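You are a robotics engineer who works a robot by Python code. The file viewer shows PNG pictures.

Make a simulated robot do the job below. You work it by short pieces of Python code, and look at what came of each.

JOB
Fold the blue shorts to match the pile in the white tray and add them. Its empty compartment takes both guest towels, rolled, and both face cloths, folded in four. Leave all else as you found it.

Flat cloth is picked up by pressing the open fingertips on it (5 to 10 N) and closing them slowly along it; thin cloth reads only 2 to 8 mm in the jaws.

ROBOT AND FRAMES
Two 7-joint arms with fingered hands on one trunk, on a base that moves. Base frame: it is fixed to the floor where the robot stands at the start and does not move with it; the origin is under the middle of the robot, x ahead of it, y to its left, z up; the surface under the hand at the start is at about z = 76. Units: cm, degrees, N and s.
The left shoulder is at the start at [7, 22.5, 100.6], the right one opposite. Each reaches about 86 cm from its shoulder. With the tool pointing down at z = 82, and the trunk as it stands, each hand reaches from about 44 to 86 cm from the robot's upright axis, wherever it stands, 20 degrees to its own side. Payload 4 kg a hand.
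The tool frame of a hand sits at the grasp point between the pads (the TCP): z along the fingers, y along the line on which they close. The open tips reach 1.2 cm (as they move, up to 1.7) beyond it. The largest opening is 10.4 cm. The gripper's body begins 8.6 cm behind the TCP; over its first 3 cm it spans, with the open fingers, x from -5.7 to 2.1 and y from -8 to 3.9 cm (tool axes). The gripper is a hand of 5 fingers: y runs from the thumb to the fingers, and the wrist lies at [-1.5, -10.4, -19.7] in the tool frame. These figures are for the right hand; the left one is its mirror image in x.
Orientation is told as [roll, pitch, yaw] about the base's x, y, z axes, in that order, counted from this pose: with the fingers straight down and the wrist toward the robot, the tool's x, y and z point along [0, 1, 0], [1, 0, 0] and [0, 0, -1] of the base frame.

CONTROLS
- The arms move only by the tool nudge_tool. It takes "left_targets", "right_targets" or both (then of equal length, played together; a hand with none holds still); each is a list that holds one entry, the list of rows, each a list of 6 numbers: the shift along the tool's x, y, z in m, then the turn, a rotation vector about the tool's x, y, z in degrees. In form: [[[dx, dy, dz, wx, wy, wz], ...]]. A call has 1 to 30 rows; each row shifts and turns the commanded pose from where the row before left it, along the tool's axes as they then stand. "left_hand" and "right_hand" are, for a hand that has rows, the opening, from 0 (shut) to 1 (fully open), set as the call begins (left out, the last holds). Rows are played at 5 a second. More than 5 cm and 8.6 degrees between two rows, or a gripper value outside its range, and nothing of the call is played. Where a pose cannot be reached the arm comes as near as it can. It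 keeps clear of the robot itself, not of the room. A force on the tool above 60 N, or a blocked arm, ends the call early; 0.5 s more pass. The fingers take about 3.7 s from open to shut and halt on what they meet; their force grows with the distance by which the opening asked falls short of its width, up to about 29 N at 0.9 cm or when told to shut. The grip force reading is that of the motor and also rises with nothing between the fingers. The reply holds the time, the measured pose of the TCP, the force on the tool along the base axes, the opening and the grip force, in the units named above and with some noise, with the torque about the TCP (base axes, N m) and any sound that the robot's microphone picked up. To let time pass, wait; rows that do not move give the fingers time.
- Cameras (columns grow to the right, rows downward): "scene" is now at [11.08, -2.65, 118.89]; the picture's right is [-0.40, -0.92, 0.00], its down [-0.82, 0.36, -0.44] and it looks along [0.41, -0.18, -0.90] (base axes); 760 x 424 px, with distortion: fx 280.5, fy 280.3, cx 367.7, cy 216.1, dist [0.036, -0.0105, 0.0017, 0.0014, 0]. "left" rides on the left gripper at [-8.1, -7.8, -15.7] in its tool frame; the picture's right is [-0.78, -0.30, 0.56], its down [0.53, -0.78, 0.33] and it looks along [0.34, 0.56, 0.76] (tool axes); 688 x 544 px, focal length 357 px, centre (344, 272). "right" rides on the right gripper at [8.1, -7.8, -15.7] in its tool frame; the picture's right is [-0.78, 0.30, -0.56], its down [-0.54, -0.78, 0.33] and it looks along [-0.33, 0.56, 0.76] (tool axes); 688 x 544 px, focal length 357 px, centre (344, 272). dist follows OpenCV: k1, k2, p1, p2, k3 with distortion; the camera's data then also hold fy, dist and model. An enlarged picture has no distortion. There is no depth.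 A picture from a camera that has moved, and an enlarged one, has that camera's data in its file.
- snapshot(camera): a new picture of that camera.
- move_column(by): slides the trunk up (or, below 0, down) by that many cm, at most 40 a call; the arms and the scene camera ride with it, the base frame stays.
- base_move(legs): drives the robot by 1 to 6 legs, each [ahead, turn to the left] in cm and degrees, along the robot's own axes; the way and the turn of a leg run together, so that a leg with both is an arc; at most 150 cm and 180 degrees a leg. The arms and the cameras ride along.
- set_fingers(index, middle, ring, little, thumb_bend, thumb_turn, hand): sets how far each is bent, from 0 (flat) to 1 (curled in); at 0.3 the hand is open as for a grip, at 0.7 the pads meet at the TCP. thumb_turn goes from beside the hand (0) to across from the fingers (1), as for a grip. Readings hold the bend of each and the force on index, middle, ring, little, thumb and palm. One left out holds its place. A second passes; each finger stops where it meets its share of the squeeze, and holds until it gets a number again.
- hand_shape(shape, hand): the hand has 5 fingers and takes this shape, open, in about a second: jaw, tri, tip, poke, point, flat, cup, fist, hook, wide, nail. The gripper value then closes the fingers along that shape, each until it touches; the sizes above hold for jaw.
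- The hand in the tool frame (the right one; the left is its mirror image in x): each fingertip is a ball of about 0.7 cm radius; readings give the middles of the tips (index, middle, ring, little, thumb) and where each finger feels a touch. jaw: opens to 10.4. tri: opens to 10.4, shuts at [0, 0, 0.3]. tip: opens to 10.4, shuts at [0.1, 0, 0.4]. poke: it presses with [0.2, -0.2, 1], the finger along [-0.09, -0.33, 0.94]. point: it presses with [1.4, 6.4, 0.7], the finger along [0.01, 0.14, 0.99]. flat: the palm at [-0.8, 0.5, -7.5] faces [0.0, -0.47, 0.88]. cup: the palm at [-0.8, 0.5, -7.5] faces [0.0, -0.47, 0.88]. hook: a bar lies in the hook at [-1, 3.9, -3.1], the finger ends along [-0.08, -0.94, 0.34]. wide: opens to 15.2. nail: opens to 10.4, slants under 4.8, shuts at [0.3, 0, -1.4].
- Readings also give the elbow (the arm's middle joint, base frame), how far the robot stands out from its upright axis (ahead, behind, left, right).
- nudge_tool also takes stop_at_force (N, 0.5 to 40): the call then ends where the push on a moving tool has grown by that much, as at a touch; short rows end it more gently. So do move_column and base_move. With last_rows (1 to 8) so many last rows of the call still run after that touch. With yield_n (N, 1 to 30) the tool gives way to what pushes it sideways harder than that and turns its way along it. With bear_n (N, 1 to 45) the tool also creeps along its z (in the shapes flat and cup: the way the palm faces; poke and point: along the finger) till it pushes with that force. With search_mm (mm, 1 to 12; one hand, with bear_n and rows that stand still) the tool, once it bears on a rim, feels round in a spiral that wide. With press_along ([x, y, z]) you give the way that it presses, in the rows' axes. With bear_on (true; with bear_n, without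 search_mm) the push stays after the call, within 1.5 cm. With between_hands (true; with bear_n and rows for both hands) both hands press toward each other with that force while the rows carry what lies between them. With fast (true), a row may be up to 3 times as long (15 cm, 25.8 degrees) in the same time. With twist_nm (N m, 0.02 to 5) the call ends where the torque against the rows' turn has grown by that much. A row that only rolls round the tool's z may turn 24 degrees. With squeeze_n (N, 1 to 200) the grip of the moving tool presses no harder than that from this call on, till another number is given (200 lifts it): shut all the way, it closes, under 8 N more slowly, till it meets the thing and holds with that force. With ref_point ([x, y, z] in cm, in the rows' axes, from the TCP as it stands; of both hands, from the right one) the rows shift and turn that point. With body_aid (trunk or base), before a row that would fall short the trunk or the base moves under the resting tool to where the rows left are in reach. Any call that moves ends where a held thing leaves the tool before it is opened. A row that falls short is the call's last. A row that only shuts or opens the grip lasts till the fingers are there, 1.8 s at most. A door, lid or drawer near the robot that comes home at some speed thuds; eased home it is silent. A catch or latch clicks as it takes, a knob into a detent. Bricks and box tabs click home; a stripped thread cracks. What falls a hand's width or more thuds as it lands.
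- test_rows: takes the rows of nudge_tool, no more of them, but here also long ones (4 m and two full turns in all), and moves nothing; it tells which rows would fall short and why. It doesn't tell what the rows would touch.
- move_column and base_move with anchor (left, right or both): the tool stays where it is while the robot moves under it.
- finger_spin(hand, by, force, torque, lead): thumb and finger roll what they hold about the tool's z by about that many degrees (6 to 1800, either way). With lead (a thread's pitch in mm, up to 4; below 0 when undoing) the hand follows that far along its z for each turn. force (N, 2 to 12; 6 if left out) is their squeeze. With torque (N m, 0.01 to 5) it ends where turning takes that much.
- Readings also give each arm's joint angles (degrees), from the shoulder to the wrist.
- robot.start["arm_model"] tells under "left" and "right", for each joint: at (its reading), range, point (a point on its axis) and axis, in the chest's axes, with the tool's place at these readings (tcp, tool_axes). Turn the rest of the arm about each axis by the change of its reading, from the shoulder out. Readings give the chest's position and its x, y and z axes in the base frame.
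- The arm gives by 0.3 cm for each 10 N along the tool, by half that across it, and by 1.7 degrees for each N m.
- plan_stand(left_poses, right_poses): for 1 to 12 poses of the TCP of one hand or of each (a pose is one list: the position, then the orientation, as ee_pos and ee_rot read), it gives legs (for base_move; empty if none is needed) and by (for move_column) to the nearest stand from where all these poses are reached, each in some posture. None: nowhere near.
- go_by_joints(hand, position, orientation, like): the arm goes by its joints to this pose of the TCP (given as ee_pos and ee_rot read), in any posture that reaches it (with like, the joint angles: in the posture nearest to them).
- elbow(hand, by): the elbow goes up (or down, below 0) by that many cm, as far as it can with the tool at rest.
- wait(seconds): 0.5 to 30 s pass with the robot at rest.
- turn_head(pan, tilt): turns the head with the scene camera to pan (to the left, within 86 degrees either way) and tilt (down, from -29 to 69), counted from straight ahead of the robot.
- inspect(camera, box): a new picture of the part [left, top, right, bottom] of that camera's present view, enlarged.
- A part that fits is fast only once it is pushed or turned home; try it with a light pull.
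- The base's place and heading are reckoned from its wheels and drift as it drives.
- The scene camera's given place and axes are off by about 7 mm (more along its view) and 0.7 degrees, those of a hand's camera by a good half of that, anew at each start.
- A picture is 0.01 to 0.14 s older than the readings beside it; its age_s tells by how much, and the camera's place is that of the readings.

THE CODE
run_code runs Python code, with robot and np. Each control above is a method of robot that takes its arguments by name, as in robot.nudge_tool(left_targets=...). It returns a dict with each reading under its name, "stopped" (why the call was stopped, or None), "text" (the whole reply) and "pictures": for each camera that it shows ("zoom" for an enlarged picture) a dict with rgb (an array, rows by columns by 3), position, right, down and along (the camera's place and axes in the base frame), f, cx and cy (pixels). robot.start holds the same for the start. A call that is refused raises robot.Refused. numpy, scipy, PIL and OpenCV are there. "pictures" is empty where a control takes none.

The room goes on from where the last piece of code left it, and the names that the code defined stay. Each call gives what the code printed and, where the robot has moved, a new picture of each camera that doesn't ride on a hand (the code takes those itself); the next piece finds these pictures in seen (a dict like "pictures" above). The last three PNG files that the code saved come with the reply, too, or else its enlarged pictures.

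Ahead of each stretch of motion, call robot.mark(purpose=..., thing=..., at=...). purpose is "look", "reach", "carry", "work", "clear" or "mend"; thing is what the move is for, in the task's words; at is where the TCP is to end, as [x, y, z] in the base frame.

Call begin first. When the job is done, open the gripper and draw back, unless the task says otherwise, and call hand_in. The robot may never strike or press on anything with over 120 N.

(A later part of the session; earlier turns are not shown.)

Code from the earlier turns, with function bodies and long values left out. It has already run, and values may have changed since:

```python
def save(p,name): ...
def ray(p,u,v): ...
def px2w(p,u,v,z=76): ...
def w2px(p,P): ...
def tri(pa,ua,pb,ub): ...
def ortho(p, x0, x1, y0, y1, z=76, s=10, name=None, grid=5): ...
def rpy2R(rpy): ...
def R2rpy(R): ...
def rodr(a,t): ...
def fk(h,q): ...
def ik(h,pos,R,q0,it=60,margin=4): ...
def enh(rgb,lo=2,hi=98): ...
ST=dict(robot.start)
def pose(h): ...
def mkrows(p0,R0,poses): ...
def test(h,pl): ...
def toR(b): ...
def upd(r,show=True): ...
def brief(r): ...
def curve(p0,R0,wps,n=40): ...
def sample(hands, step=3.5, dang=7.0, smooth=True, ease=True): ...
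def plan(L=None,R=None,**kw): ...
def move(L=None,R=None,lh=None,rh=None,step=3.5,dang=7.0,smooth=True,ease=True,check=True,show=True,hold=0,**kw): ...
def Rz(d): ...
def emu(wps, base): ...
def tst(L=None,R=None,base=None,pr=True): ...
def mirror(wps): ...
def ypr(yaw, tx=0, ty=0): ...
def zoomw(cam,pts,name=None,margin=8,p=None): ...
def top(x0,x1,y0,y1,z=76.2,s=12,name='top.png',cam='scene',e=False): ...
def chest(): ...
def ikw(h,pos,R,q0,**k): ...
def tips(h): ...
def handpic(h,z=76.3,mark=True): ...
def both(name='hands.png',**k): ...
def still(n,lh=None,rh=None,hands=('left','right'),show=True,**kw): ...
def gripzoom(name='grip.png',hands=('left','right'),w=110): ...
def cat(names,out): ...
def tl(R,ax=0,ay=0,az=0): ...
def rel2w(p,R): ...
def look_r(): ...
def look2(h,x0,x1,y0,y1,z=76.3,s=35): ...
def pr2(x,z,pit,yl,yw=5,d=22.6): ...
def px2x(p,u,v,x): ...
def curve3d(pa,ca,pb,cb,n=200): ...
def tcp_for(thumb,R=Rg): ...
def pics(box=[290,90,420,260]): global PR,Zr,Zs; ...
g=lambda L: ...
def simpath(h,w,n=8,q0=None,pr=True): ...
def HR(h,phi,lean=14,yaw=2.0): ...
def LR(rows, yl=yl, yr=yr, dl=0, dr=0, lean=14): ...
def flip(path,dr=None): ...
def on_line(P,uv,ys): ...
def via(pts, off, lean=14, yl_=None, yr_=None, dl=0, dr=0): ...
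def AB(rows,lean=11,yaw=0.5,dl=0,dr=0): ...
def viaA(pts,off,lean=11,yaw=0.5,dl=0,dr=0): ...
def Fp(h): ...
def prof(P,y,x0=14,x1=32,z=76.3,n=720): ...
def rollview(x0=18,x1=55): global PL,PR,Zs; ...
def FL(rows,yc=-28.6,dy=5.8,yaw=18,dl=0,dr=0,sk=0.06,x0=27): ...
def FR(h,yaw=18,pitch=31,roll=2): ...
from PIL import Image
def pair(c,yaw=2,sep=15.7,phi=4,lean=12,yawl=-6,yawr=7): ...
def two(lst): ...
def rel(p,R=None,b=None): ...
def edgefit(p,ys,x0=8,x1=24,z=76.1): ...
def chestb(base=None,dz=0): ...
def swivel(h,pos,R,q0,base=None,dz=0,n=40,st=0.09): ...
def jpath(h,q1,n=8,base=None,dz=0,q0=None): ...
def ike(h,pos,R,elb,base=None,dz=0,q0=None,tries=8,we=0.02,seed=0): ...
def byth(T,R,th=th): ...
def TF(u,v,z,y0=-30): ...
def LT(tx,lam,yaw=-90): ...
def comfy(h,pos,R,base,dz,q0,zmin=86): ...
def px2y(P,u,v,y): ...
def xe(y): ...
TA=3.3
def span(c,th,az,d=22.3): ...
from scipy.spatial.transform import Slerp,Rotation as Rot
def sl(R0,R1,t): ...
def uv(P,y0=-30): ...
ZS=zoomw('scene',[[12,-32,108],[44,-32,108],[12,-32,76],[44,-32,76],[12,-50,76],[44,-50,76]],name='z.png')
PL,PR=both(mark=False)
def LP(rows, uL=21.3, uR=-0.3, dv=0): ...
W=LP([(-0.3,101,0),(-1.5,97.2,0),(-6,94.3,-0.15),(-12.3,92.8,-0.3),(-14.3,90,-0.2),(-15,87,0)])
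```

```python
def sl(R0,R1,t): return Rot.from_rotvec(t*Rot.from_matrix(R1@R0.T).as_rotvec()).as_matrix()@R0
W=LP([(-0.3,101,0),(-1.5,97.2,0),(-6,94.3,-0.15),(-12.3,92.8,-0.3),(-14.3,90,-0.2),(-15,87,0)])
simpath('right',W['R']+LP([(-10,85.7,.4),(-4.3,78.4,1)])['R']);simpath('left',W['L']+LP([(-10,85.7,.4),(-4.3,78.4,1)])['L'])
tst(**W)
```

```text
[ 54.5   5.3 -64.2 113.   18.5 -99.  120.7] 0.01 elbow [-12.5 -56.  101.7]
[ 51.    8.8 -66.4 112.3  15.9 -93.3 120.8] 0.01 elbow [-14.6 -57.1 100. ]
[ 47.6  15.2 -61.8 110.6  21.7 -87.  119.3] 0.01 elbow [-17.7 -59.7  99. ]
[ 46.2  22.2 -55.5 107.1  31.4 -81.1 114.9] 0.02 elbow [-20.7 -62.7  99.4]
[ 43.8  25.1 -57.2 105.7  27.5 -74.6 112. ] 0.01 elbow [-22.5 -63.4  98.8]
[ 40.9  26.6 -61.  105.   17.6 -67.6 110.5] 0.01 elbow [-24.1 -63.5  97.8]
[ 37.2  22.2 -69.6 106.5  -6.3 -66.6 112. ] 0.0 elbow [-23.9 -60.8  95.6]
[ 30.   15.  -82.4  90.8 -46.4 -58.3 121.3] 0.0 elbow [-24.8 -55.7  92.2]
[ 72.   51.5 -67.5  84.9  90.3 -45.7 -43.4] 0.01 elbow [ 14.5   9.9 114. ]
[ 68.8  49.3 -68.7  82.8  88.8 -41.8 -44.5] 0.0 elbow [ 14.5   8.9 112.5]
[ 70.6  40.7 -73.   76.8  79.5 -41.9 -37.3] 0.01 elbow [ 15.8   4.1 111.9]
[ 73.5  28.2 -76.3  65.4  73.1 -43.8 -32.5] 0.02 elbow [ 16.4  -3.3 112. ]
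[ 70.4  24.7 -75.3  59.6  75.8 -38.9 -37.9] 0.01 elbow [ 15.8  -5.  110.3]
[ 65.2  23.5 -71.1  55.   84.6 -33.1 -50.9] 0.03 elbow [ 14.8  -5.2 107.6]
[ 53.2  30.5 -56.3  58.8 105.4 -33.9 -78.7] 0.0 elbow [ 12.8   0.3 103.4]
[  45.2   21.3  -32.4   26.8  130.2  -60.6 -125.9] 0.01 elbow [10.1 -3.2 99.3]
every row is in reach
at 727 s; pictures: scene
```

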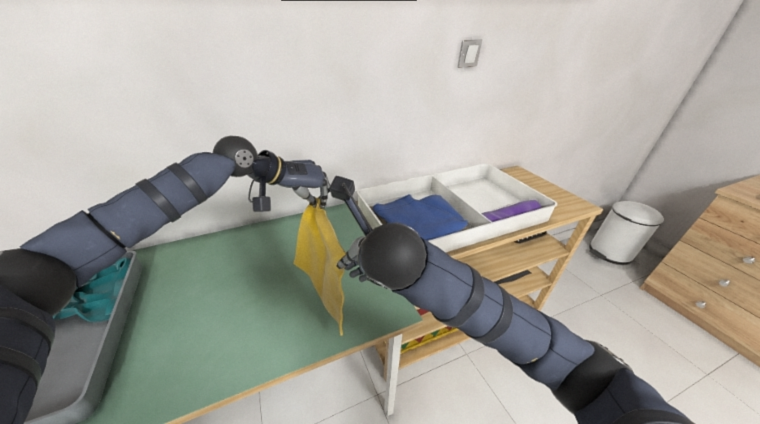

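```python
upd(robot.move_column(by=-5),False)
W=LP([(-2.2,98.2,0),(-4,96,-0.05),(-8,94,-0.15),(-13.5,92.8,-0.3),(-15.3,90.3,-0.2),(-16,87.5,0)])
r=move(**W,step=1.5,dang=5)
Z=top(10,50,-53,-18,z=76.3,s=18)
PL,PR=both(mark=False)
```

```text
t 732.2 stopped: None base [-32.65, -19.27, -27.3] chest z 115.22
  L [39.45, -44.65, 87.34] [22.4, -10.7, -90.9] F [-3.9, -0.2, 3.1] open 0.0 grip 9.6 [0.0, 0.1, 0.1, 0.1, 0.1, 0.0]
  R [17.82, -45.93, 87.5] [41.3, 10.9, -54.0] F [4.7, 0.7, 1.0] open 0.0 grip 11.0 [0.1, 0.0, 0.0, 0.1, 0.1, 0.0]
  > left joints allow a turn about the tool's z of: [40.0, -10.0]
  > right joints allow a turn about the tool's z of: [100.0, -360.0]
  > stops so far: 2
at 732 s; pictures: scene, top.png, hands.png
```

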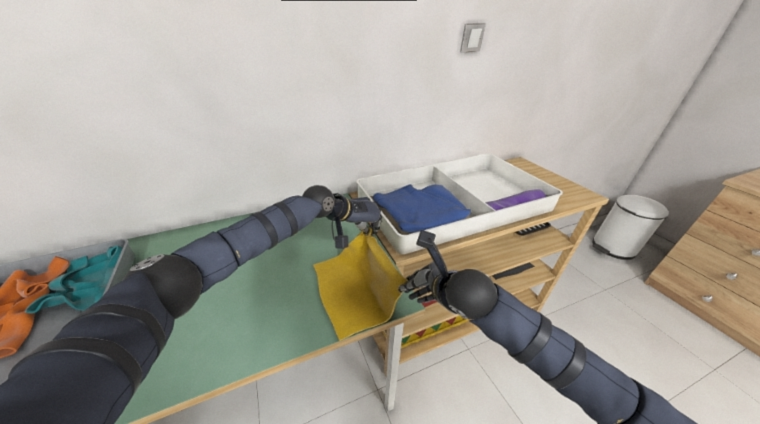

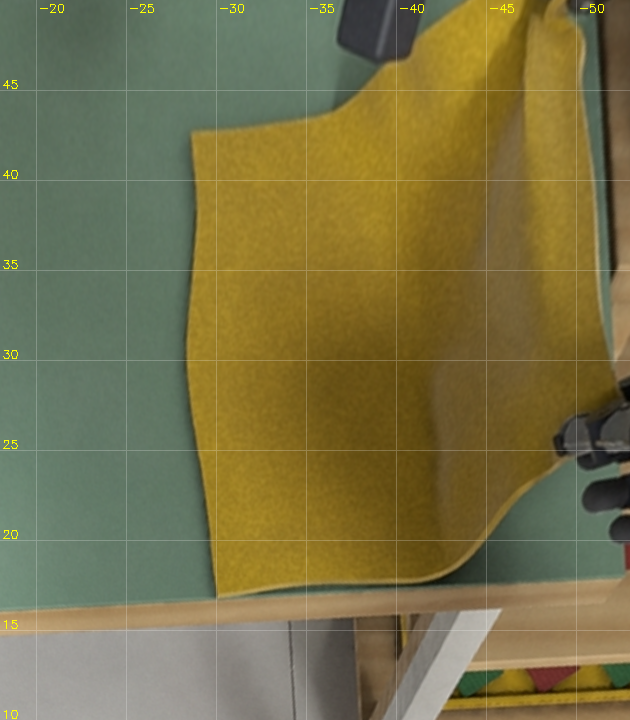

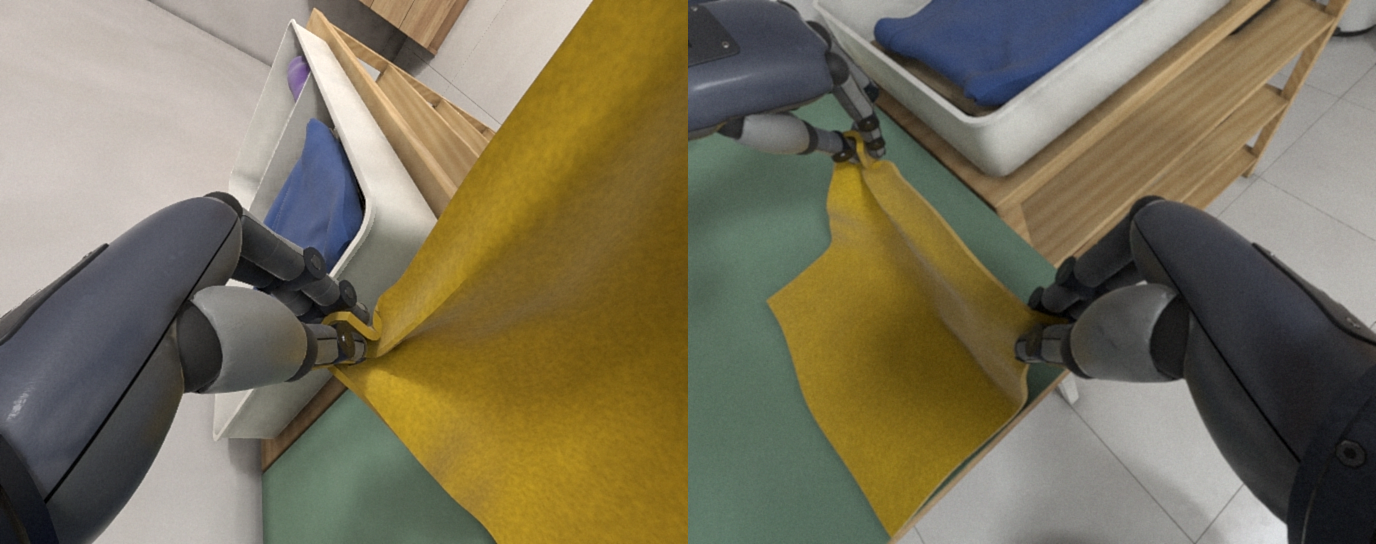

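```python
robot.mark(purpose='mend',thing='yellow face cloth: lay it over the table edge',at=list(TF(18.8,-16,87.5)))
def cat2(*Ws): return dict(L=sum([w['L'] for w in Ws],[]),R=sum([w['R'] for w in Ws],[]))
W=cat2(LP([(-10,93.5,-0.1)],21.2,-0.3),LP([(-4.5,99,0)],20.4,-1.0),LP([(-2.3,100.3,0)],19.3,-2.1),LP([(-2.2,98.2,0),(-4,96,-0.05),(-8,94,-0.15),(-13.5,92.8,-0.3),(-15.3,90.3,-0.2),(-16,87.5,0)],18.7,-2.7))
simpath('right',W['R'][:4])
r=move(**W,step=1.8,dang=5)
Z=top(10,50,-53,-18,z=76.3,s=18)
PL,PR=both(mark=False)
```

```text
[ 50.   18.4 -55.7 112.8  26.2 -89.2 113.5] 0.02 elbow [-18.1 -61.7  95.7]
[  56.2   10.1  -58.3  116.3   23.8 -100.3  116.9] 0.01 elbow [-13.5 -58.7  97.9]
[  57.4    7.   -59.   118.1   23.5 -104.8  119.1] 0.0 elbow [-12.2 -57.3  98.3]
[  54.9    8.4  -61.   119.2   21.3 -103.1  119.9] 0.0 elbow [-13.3 -57.7  97.1]
t 737.6 stopped: None base [-32.65, -19.27, -27.3] chest z 115.16
  L [36.71, -44.83, 87.62] [22.6, -11.2, -91.4] F [-1.9, -0.2, 2.7] open 0.0 grip 9.9 [0.0, 0.1, 0.0, 0.0, 0.0, 0.0]
  R [15.23, -46.19, 87.42] [41.0, 10.4, -54.6] F [3.4, -0.5, 1.3] open 0.0 grip 11.4 [0.1, 0.0, 0.0, 0.0, 0.0, 0.0]
  > left joints allow a turn about the tool's z of: [50.0, -160.0]
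  > right joints allow a turn about the tool's z of: [90.0, -360.0]
  > stops so far: 2
at 738 s; pictures: scene, top.png, hands.png
```

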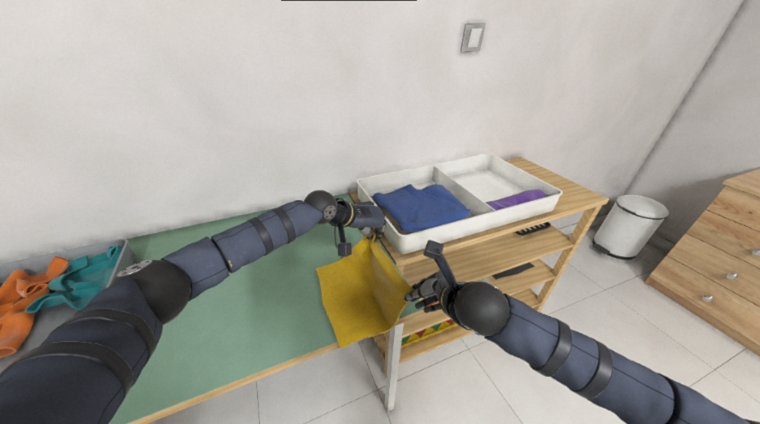

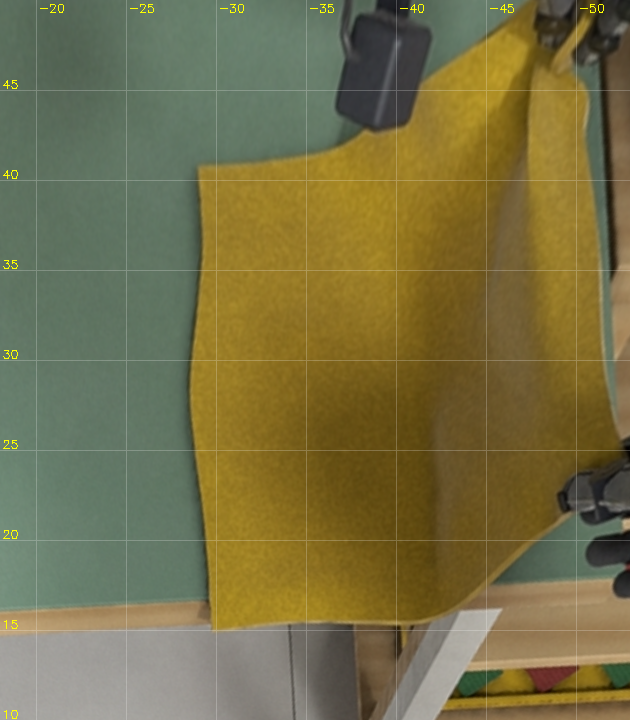

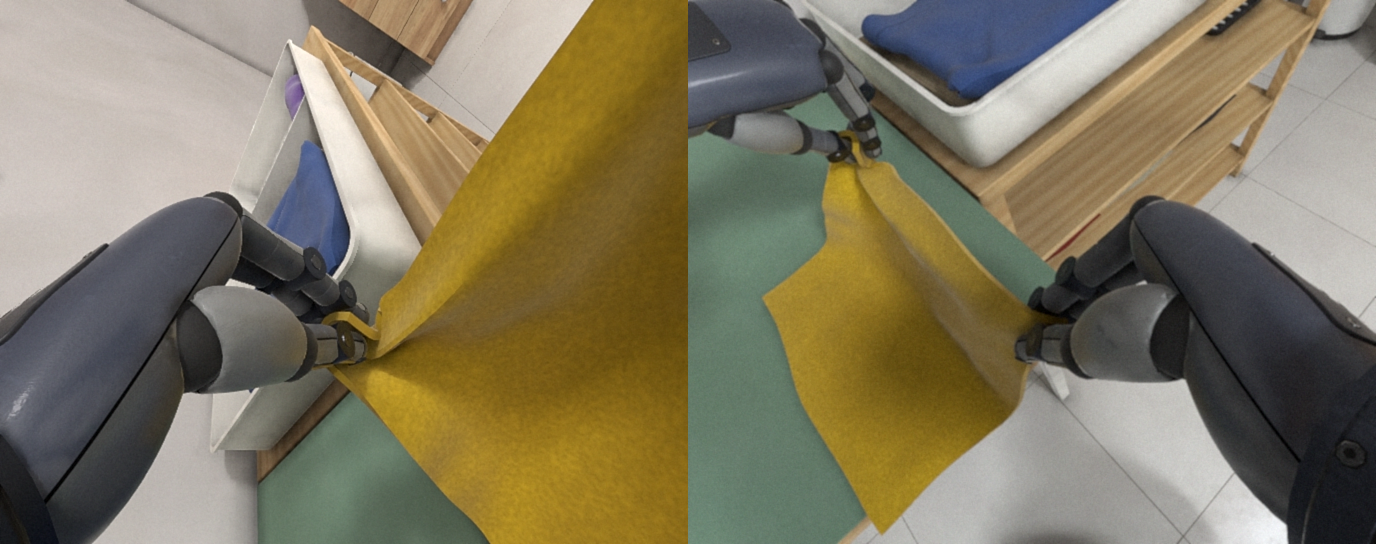

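```python
print('C',uv(px2w(PR,882-688,533,76.1)),'D',uv(px2w(PR,763-688,297,76.4)),'edge',uv(px2w(PR,868-688,517,76.1)),uv(px2w(PR,1040-688,352,76.1)))
for R_ in (LT(8,45,-35),LT(8,50,-22),LT(12,52,-15)):
    print((np.array(ST['right_fingertips'])@R_.T).round(1).tolist(),comfy('right',TF(-0.1,-1.9,78.2),R_,ST['robot x, y, heading'],0,ST['right_joint angles']))
for R_ in (LT(-42,16),LT(-45,12)):
    print((np.array(ST['left_fingertips'])@R_.T).round(1).tolist(),comfy('left',TF(21.3,-2.6,78.2),R_,ST['robot x, y, heading'],0,ST['left_joint angles']))
```

```text
C [-2.5  0.2 76.1] D [23.1 -0.2 76.4] edge [-0.9  0.5 76.1] [ -0.7 -16.9  76.1]
[[1.0, 0.1, 0.2], [0.4, -1.0, -0.8], [-0.8, -2.2, -1.5], [-1.9, -3.9, -1.2], [-0.1, 0.5, -0.7]] (np.float64(-23.0), array([ 43.,  13., -94.,  98., -35., -71., 123.]), array([-19., -57.,  91.]))
[[1.0, 0.3, 0.3], [0.6, -1.0, -0.6], [-0.3, -2.5, -1.2], [-1.1, -4.2, -0.7], [-0.1, 0.3, -0.8]] (np.float64(-26.0), array([ 44.,  16., -99.,  96., -47., -64., 124.]), array([-20., -59.,  92.]))
[[0.9, 0.4, 0.4], [0.8, -1.0, -0.5], [0.1, -2.5, -1.1], [-0.5, -4.4, -0.5], [-0.1, 0.3, -0.8]] (np.float64(-21.0), array([  46.,   19., -101.,   94.,  -55.,  -57.,  129.]), array([-20., -61.,  93.]))
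[[-1.0, -0.9, -0.1], [0.9, -0.6, 0.2], [0.8, 4.8, 5.1], [2.0, 5.4, 5.7], [0.1, 0.1, -0.8]] (np.float64(-16.0), array([  39.,   27.,  -24.,   46.,  119.,  -58., -112.]), array([ 9.,  1., 93.]))
[[-1.0, -0.9, -0.0], [0.9, -0.6, 0.2], [1.2, 5.1, 4.8], [2.4, 5.7, 5.3], [0.0, 0.0, -0.8]] (np.float64(-9.0), array([  41.,   25.,  -22.,   39.,  121.,  -63., -112.]), array([ 9., -0., 93.]))
at 738 s; pictures: none, as the robot has not moved
```

```python
robot.mark(purpose='work',thing='yellow face cloth: first fold',at=list(TF(20.9,-2.6,78.3)))
def FP(rows,u0=(18.7,-2.7),u1=(20.9,-0.6),dv=-0.6,dz=-0.25):
    out={'L':[],'R':[]}
    for v,z,t in rows:
        s=min(1,t*1.2)
        out['L'].append((TF(u0[0]+(u1[0]-u0[0])*s,v+dv*t,z+dz*t),sl(LT(-12,22),LT(-42,16),t)));out['R'].append((TF(u0[1]+(u1[1]-u0[1])*s,v,z),sl(LT(28,33,-70),LT(10,50,-22),t)))
    return out
W=FP([(-13.3,87.2,.15),(-9.2,85.9,.4),(-5.7,83.6,.65),(-3.3,80.9,.88),(-2.1,78.7,1)])
r=move(**W,step=1.4,dang=5,stop_at_force=10)
Z=top(10,50,-53,-18,z=76.6,s=18)
PL,PR=both(mark=False)
```

```text
t 745.3 stopped: None base [-32.65, -19.27, -27.3] chest z 115.17
  L [38.29, -31.5, 78.64] [21.3, -40.4, -101.2] F [-3.6, -1.7, 9.4] open 0.0 grip 9.9 [0.0, 0.1, 0.0, 0.0, 0.0, 0.1]
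  R [16.75, -32.08, 78.72] [31.6, -42.2, -26.3] F [4.1, -0.7, 2.3] open 0.0 grip 10.8 [0.0, 0.0, 0.0, 0.0, 0.1, 0.0]
  > left joints allow a turn about the tool's z of: [40.0, -80.0]
  > right joints allow a turn about the tool's z of: [90.0, -160.0]
  > stops so far: 2
at 745 s; pictures: scene, top.png, hands.png
```

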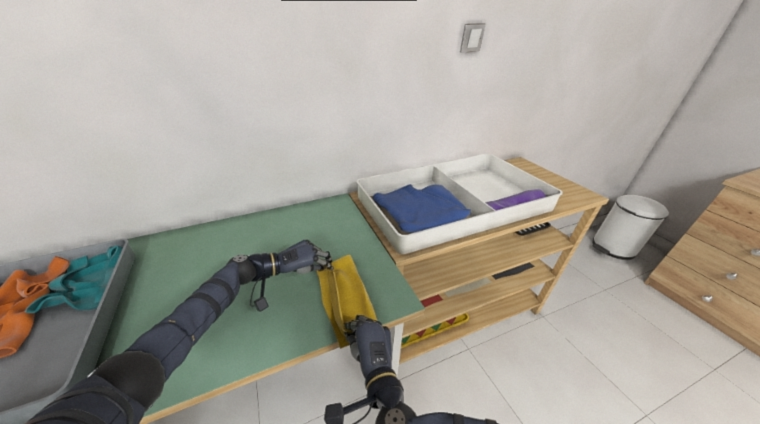

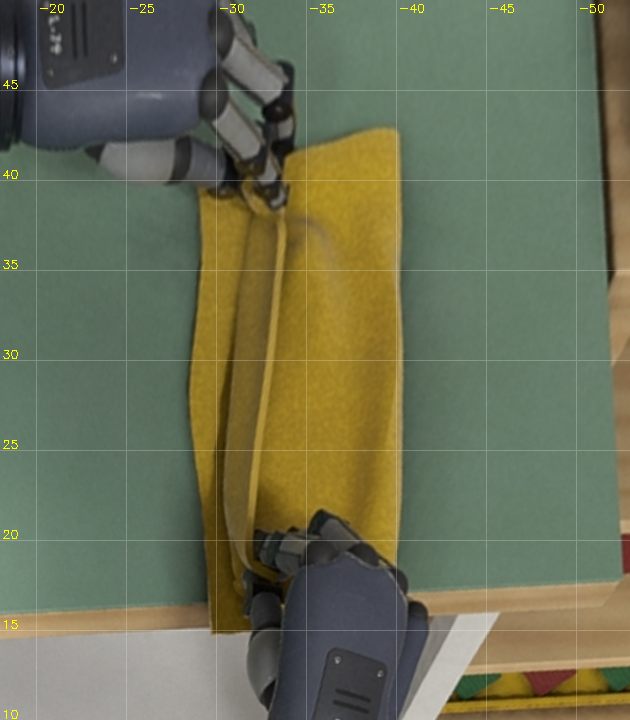

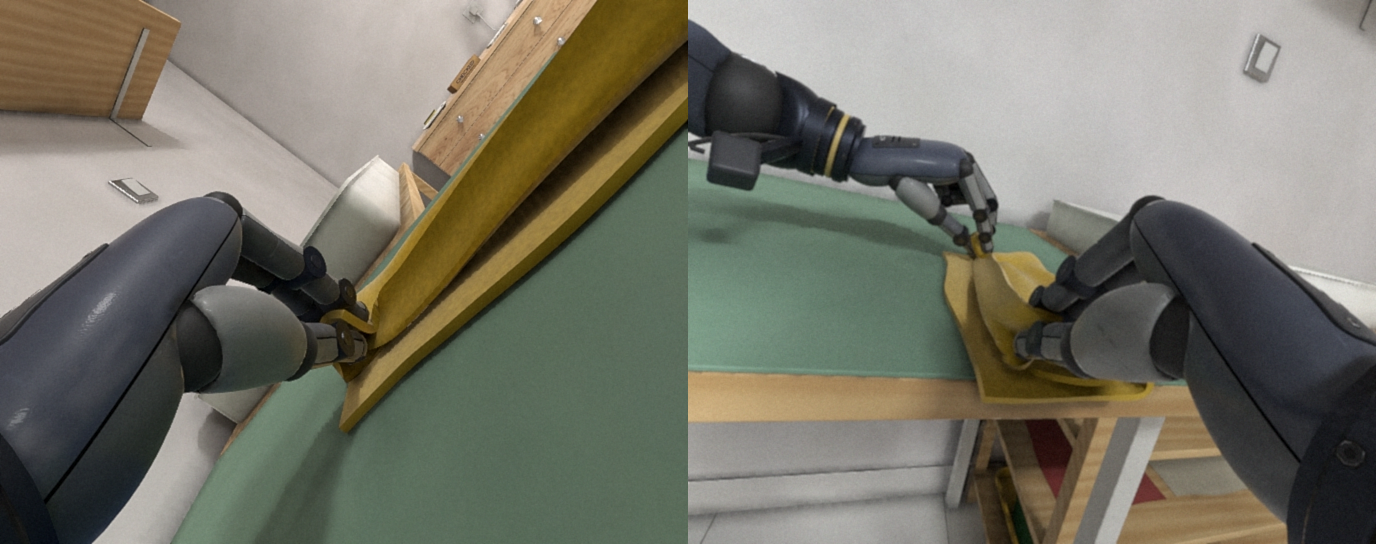

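```python
def FP2(rows):
    return dict(L=[(TF(uL,v-0.6,z),LT(-ph,14)) for v,z,uL,uR,ph in rows],R=[(TF(uR,v,z),LT(10,50,-22)) for v,z,uL,uR,ph in rows])
W=FP2([(-4.2,81.3,20.7,-0.5,44),(-6.8,82.2,20.6,-0.4,46),(-5.6,80.8,20.6,-0.4,48),(-4.0,79.4,20.6,-0.4,48)])
r=move(**W,step=1.0,dang=5,stop_at_force=10)
Z=top(10,50,-53,-18,z=76.6,s=18)
PL,PR=both(mark=False)
```

```text
t 749.8 stopped: None base [-32.65, -19.27, -27.3] chest z 115.17
  L [37.95, -33.44, 79.13] [20.1, -45.7, -101.2] F [-4.0, -2.0, 4.2] open 0.0 grip 10.0 [0.0, 0.0, 0.0, 0.1, 0.0, 0.0]
  R [16.94, -34.11, 79.34] [31.6, -42.1, -26.2] F [1.0, 0.0, 0.6] open 0.0 grip 11.1 [0.0, 0.1, 0.0, 0.0, 0.0, 0.1]
  > left joints allow a turn about the tool's z of: [30.0, -90.0]
  > right joints allow a turn about the tool's z of: [100.0, -160.0]
  > stops so far: 2
at 750 s; pictures: scene, top.png, hands.png
```

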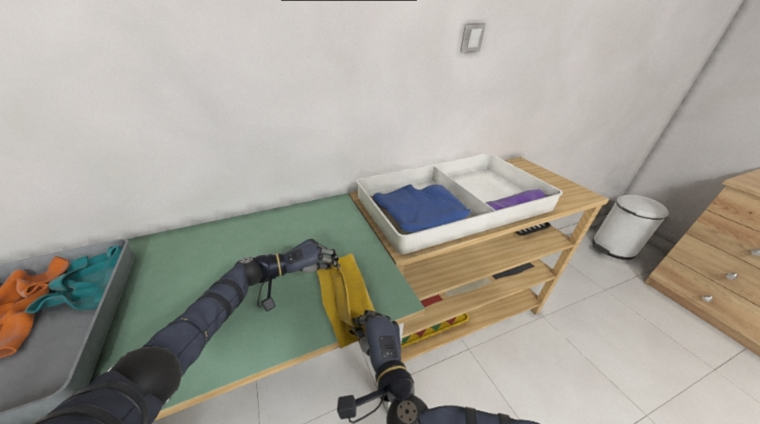

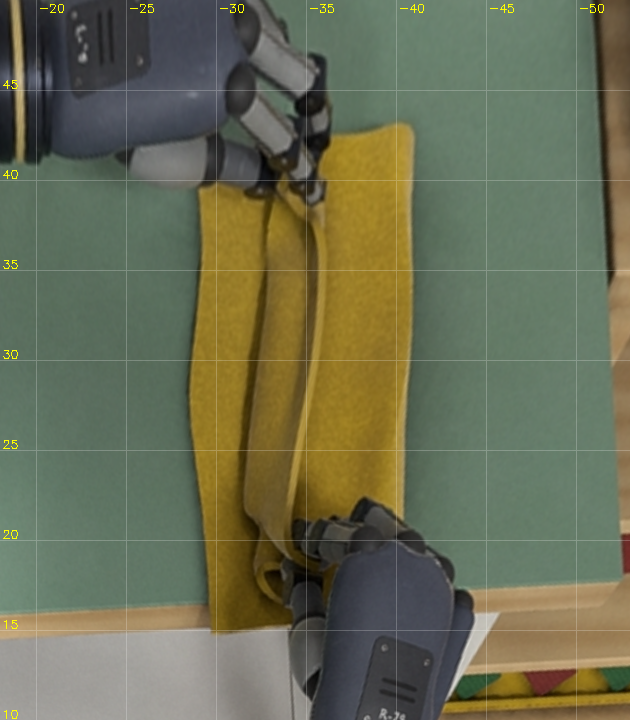

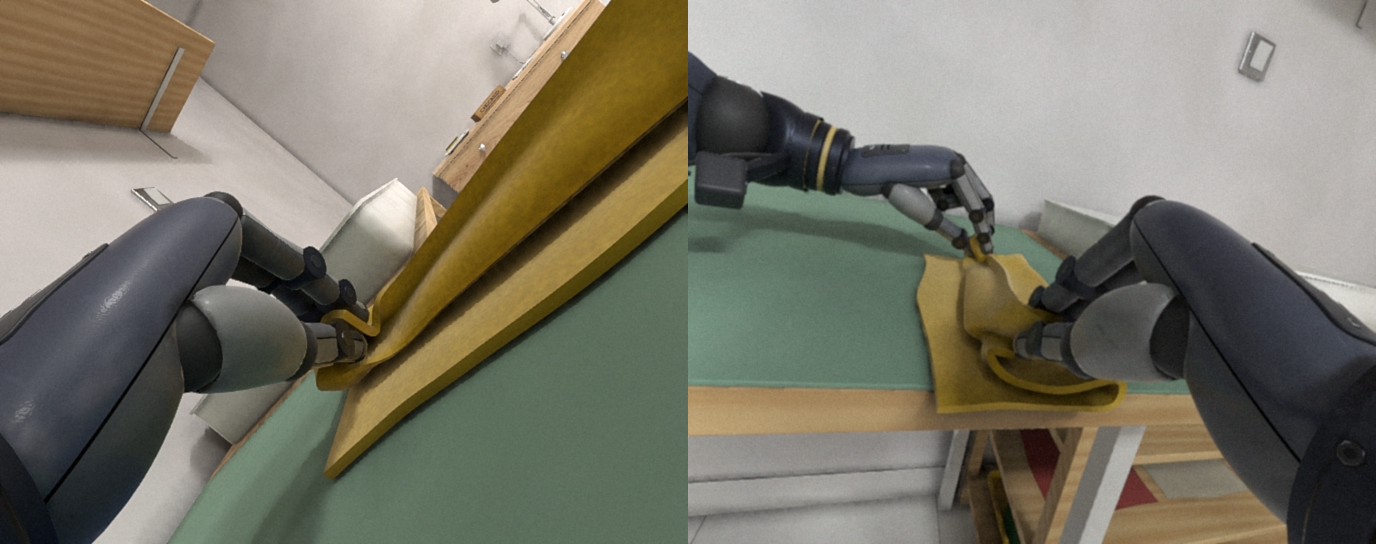

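```python
W=FP2([(-1.7,79.2,20.7,-0.5,48)])
r=move(**W,step=1.0,dang=5,show=False)
robot.mark(purpose='clear',thing='yellow face cloth',at=list(TF(21,6,83)))
r=still(3,lh=0.2,rh=0.2,squeeze_n=200,show=False)
W=dict(L=[(TF(21,0.8,79.1),LT(-45,14)),(TF(21,4.5,79.6),LT(-40,14)),(TF(19,8,84),LT(-35,14))],R=[(TF(-1.5,0,79.0),LT(10,50,-22)),(TF(-4,1.5,79.3),LT(10,50,-22)),(TF(-8,0,81.5),LT(12,52,-15))])
r=move(**W,step=1.2,dang=5,lh=0.3,rh=0.3)
Z=top(10,50,-53,-18,z=76.6,s=18)
PL,PR=both(mark=False)
```

```text
t 755.2 stopped: None base [-32.65, -19.27, -27.3] chest z 115.1
  L [35.59, -20.89, 84.0] [16.8, -34.2, -96.2] F [-3.7, -1.3, 3.9] open 2.99 grip 0.0 [0.0, 0.1, 0.0, 0.0, 0.0, 0.0]
  R [9.15, -30.43, 81.49] [28.6, -46.6, -18.6] F [0.2, 0.7, 0.0] open 3.05 grip 0.1 [0.1, 0.1, 0.1, 0.1, 0.1, 0.0]
  > left joints allow a turn about the tool's z of: [110.0, -70.0]
  > right joints allow a turn about the tool's z of: [110.0, -230.0]
  > stops so far: 2
at 755 s; pictures: scene, top.png, hands.png
```

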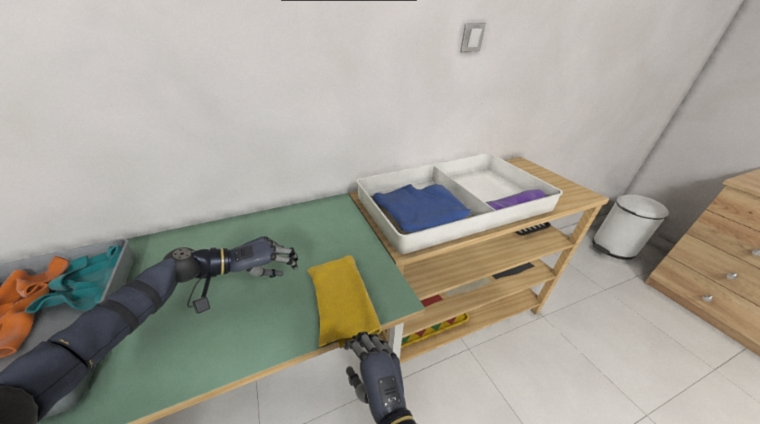

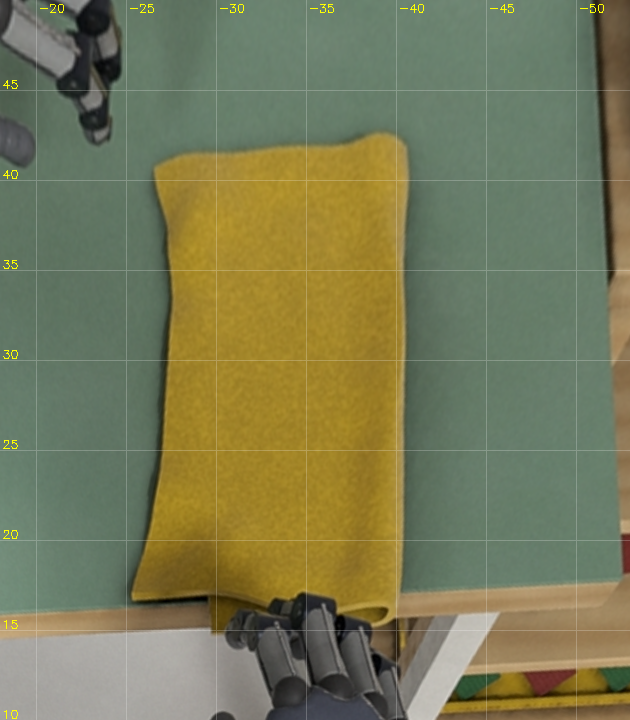

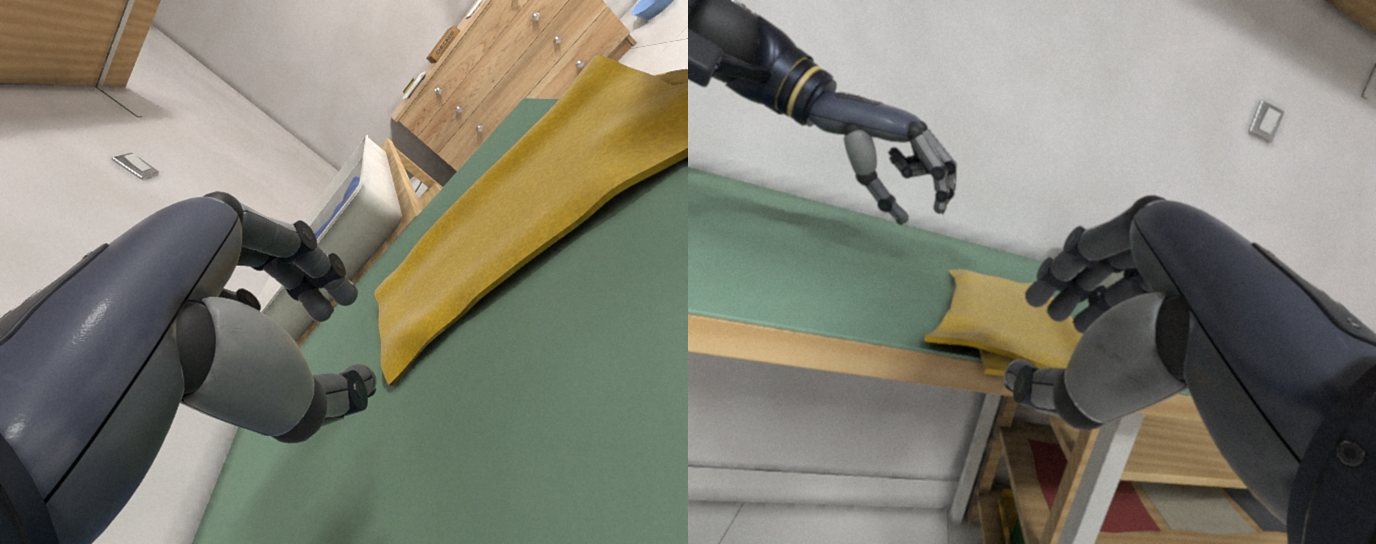

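```python
ZS=zoomw('scene',[[11,-23,76],[22,-23,78],[11,-43,76],[22,-43,78]],margin=2);Image.fromarray(enh(ZS['rgb'])).save('z.png')
ZR=robot.inspect(camera='right',box=[220,280,440,424])['pictures']['zoom'];Image.fromarray(enh(ZR['rgb'])).save('r.png')
ZL=robot.inspect(camera='left',box=[500,40,688,220])['pictures']['zoom'];Image.fromarray(enh(ZL['rgb'])).save('l.png')
print(ZS['position'],ZR['position'])
```

```text
[-18.88 -24.48 137.35] [ -8.26 -24.99  87.89]
at 755 s; pictures: z.png, r.png, l.png
```

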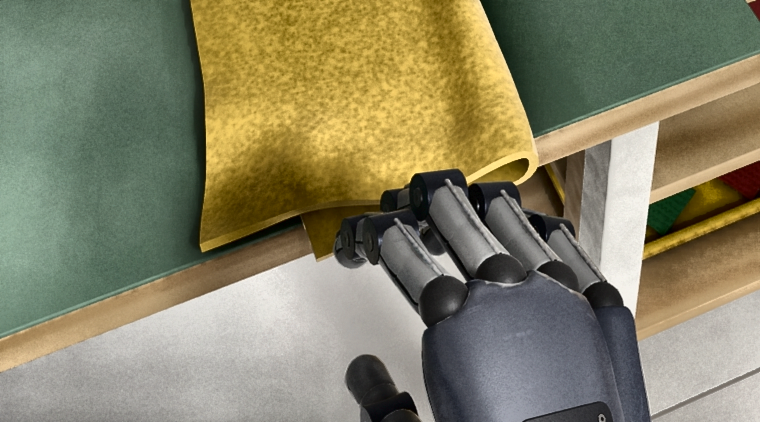

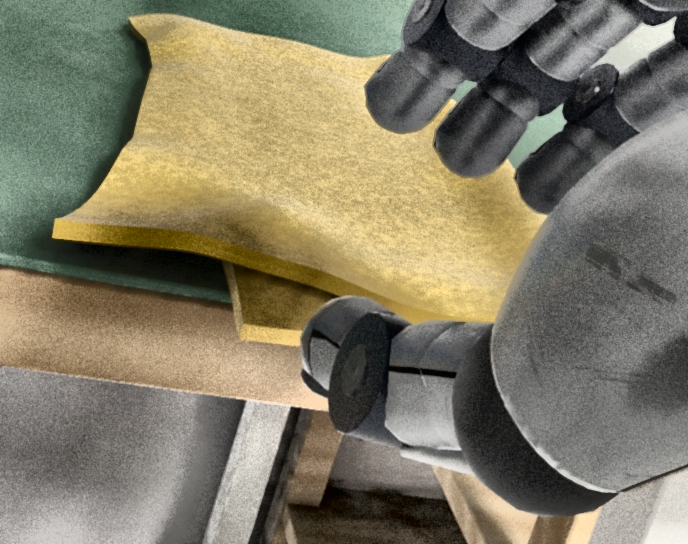

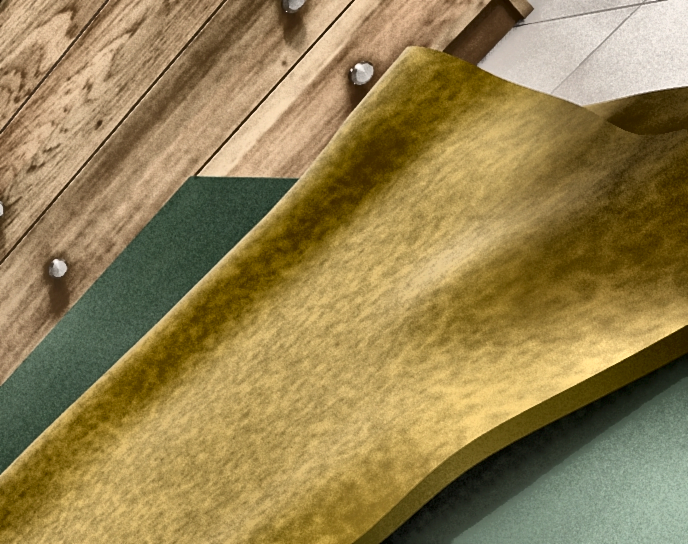

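```python
b0=ST['robot x, y, heading']
print('drag',comfy('right',TF(4,-4,77.9),HR('right',5,10,TA),b0,0,ST['right_joint angles']))
for b in (b0,[b0[0],b0[1],-17],[b0[0]-4,b0[1]+1,-17]):
    print(b)
    for h,v,q0 in (('left',-1.5,[20,30,-70,100,-60,-70,110]),('right',-10.5,[30,20,-90,95,-70,-55,125])):
        for ln in (20,):
            print('  ',h,comfy(h,TF(-1.5,v,76.6),HR(h,62,ln,TA),b,0,q0,zmin=80))
print(ST['left_joint angles'],ST['left_elbow'])
```

```text
drag (np.float64(-23.0), array([ 67.,  13., -94.,  85.,  37., -46.,  63.]), array([-12., -61., 102.]))
[-32.65, -19.27, -27.3]
   left (np.float64(-13.0), array([ 15.,  25., -75.,  95., -80., -87., 115.]), array([-3.,  5., 86.]))
   right (np.float64(16.0), array([  55.,   27., -115.,   81.,  -90.,  -57.,  164.]), array([-21., -65.,  97.]))
[-32.65, -19.27, -17]
   left (np.float64(-20.0), array([ 19.,  18., -79.,  89., -81., -80., 115.]), array([-6.,  5., 85.]))
   right (np.float64(11.0), array([  50.,   39., -110.,   88.,  -90.,  -60.,  160.]), array([-19., -67.,  97.]))
[-36.65, -18.27, -17]
   left (np.float64(-23.0), array([ 23.,  16., -77.,  84., -78., -77., 118.]), array([-8.,  5., 86.]))
   right (np.float64(17.0), array([  52.,   36., -109.,   81.,  -90.,  -58.,  165.]), array([-21., -65.,  97.]))
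[30.7, 52.0, -32.8, 74.3, 129.5, -49.2, -95.8] [6.9, 14.6, 97.8]
at 755 s; pictures: none, as the robot has not moved
```

```python
robot.mark(purpose='mend',thing='yellow face cloth: even the top layer',at=list(TF(3.6,-7.4,77.9)))
RD=HR('right',4,9,TA-2)
wR=[(TF(-3,-2.5,83),HR('right',25,12,TA)),(TF(3.5,-4,81),RD),(TF(4,-4.2,79.0),RD)]
wL=[(TF(14,12,88),LT(-28,22,-70)),(TF(6,14,88),LT(-26,38,-38)),(TF(-2,13,86),HR('left',52,27,TA))]
simpath('right',wR);q=simpath('left',wL+[(TF(-6,0,77),HR('left',62,28,TA)),(TF(-1.5,-1.5,76.6),HR('left',62,28,TA))]);tst(L=wL,R=wR)
```

```text
[ 63.8  25.6 -98.9 112.8  -1.8 -50.7  90.5] 0.0 elbow [-17.8 -65.9 101.3]
[  78.4   11.9 -103.3   89.5   41.5  -46.9   73.7] 0.0 elbow [-10.2 -61.3 108.1]
[  76.5   10.9 -104.1   86.3   40.1  -44.7   73.4] 0.0 elbow [-10.1 -60.7 107. ]
[ 17.   74.2 -35.2 105.9 126.7 -13.8 -72.1] 0.01 elbow [  2.8  23.5 105.9]
[-12.6  78.8 -29.2 130.8 127.1  38.2 -71.3] 0.0 elbow [ -0.8  26.2 107.5]
[-22.3  48.3 -37.4 133.1 103.4  63.8 -65.9] 0.0 elbow [-11.1  22.2  93.4]
[ -8.2  21.6 -52.8 100.2  77.8  66.2 -58.3] 0.0 elbow [-13.7   8.7  84. ]
[ -3.   20.8 -50.4  95.8  81.   62.7 -56.7] 0.0 elbow [-11.3   7.   83.7]
every row is in reach
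at 755 s; pictures: scene
```

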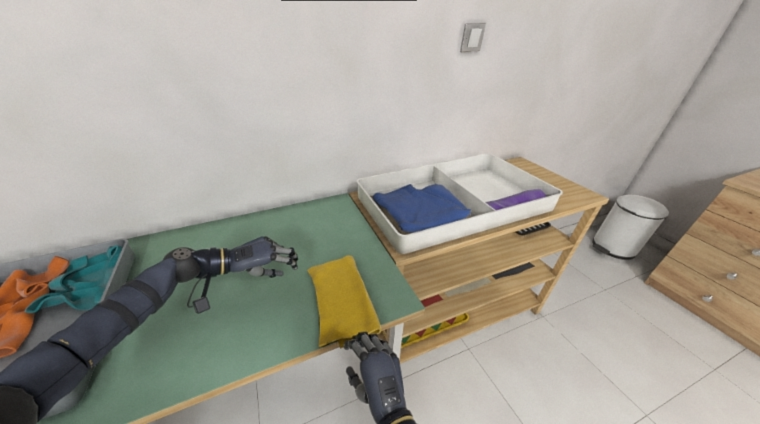

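```python
wL=[(TF(16,8,88),HR('left',12,0,-65)),(TF(11,9,88),HR('left',14,14,-20)),(TF(4,11,86),HR('left',34,24,0))]
wL2=[(TF(-4,4,80),HR('left',54,28,TA)),(TF(-6,-1,77),HR('left',62,28,TA)),(TF(-1.5,-1.5,76.6),HR('left',62,28,TA))]
q=simpath('left',wL+wL2);tst(L=wL,R=wR)
```

```text
[ 53.4  64.5 -60.   97.9  84.2 -40.1 -12.6] 0.0 elbow [  9.4  17.4 106.5]
[ 37.5  68.  -52.2 122.4  27.3 -52.8  73.6] 0.0 elbow [  6.5  20.  104.9]
[  9.8  62.9 -52.7 135.4 -33.4 -70.  110.9] 0.0 elbow [ 1.  21.3 99.1]
[  3.5  38.2 -67.1 115.3 -78.8 -77.9 116.2] 0.0 elbow [-4.8 13.4 88.1]
[  6.   26.7 -71.1  99.2 -89.9 -80.6 119.5] 0.03 elbow [-6.2  7.6 85. ]
[  9.7  27.6 -68.7  95.7 -86.6 -76.9 122.6] 0.01 elbow [-4.2  7.2 85.6]
every row is in reach
at 755 s; pictures: scene
```

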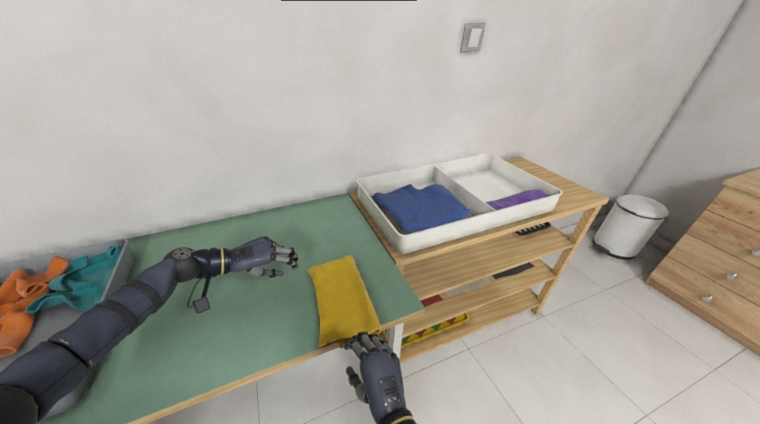

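```python
r=move(L=wL,R=wR,rh=0.1,lh=0.42,step=2.5,show=False);print(r['stopped'],r['left_joint angles'],r['right_ft_force'])
r=move(R=[(TF(4,-4.2,77.95),RD)],step=0.4,ease=False,hold=2,show=False);print(r['right_ee_pos'],r['right_ft_force'],tips('right').round(1))
```

```text
None [9.5, 62.5, -52.3, 135.2, -33.3, -69.9, 110.5] [0.1, -1.2, 0.2]
[21.35, -33.98, 78.03] [0.4, -0.7, 1.4] [[ 22.5 -33.3  77.9]
 [ 22.6 -35.   77.6]
 [ 22.7 -36.6  77.7]
 [ 22.9 -38.4  78.7]
 [ 20.1 -33.9  77.6]]
at 761 s; pictures: scene
```

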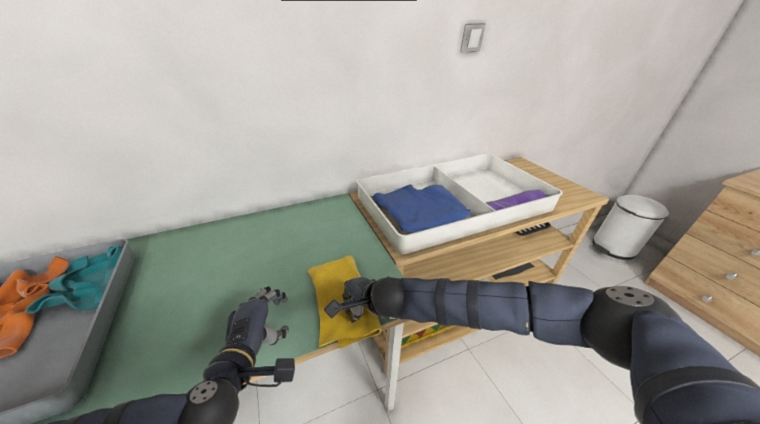

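```python
r=move(R=[(TF(3.6,-7.2,77.9),HR('right',4,9,TA+2))],step=0.5,ease=False,hold=1,show=False);print(r['right_ee_pos'],r['right_ft_force'])
Z=top(10,50,-53,-18,z=76.6,s=18)
PL,PR=both(mark=False)
```

```text
[21.18, -36.86, 77.92] [-0.1, 2.0, 1.4]
at 762 s; pictures: scene, top.png, hands.png
```

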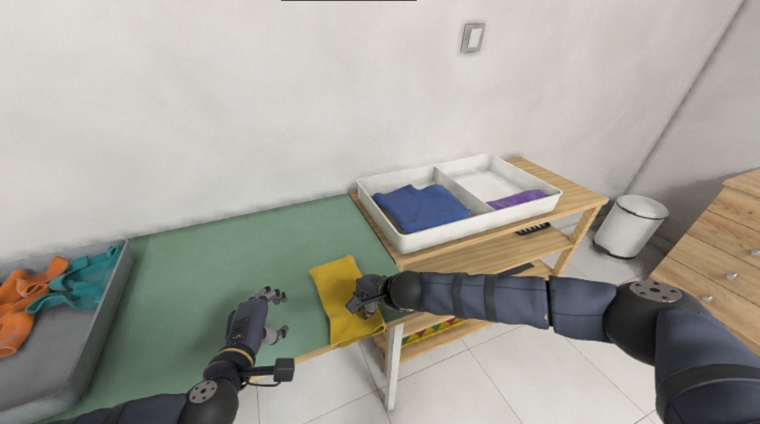

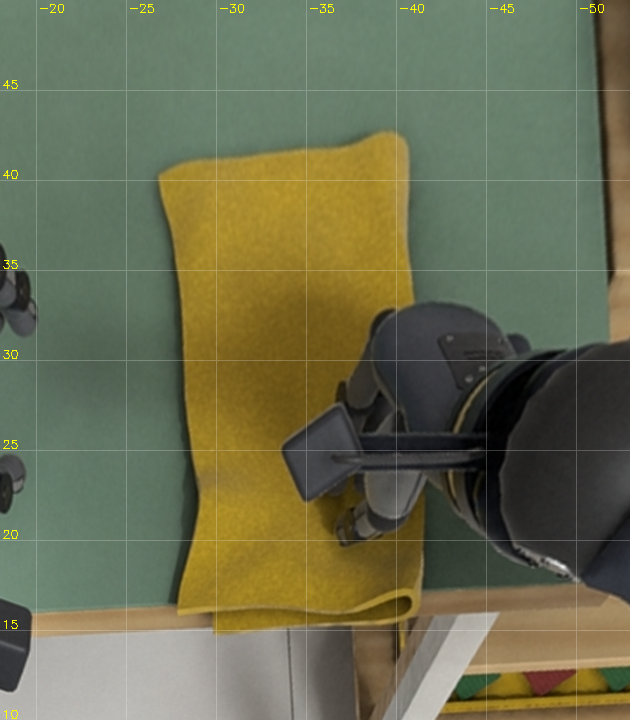

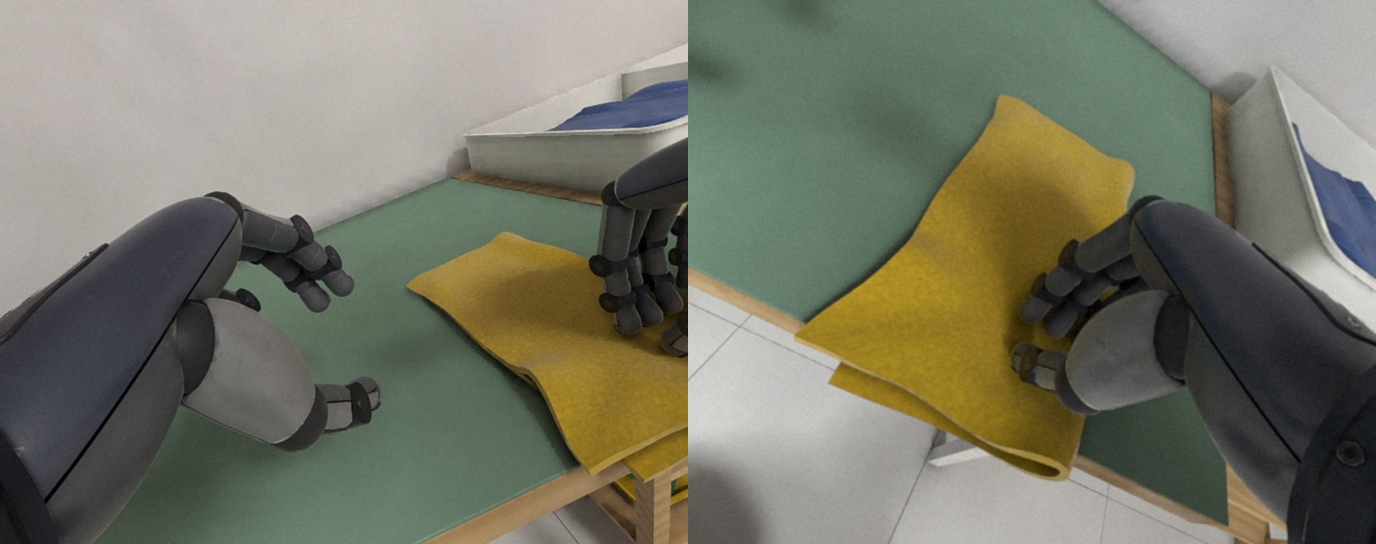

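```python
r=move(R=[(TF(3.3,-7.8,77.88),HR('right',4,9,TA+2.5)),(TF(2.0,-8.0,77.85),HR('right',4,9,TA+2.5))],step=0.5,ease=False,hold=1,show=False);print(r['right_ee_pos'],r['right_ft_force'])
Z=top(10,50,-53,-18,z=76.6,s=18)
PL,PR=both(mark=False)
```

```text
[19.68, -38.03, 77.89] [2.4, -0.5, 1.9]
at 764 s; pictures: scene, top.png, hands.png
```

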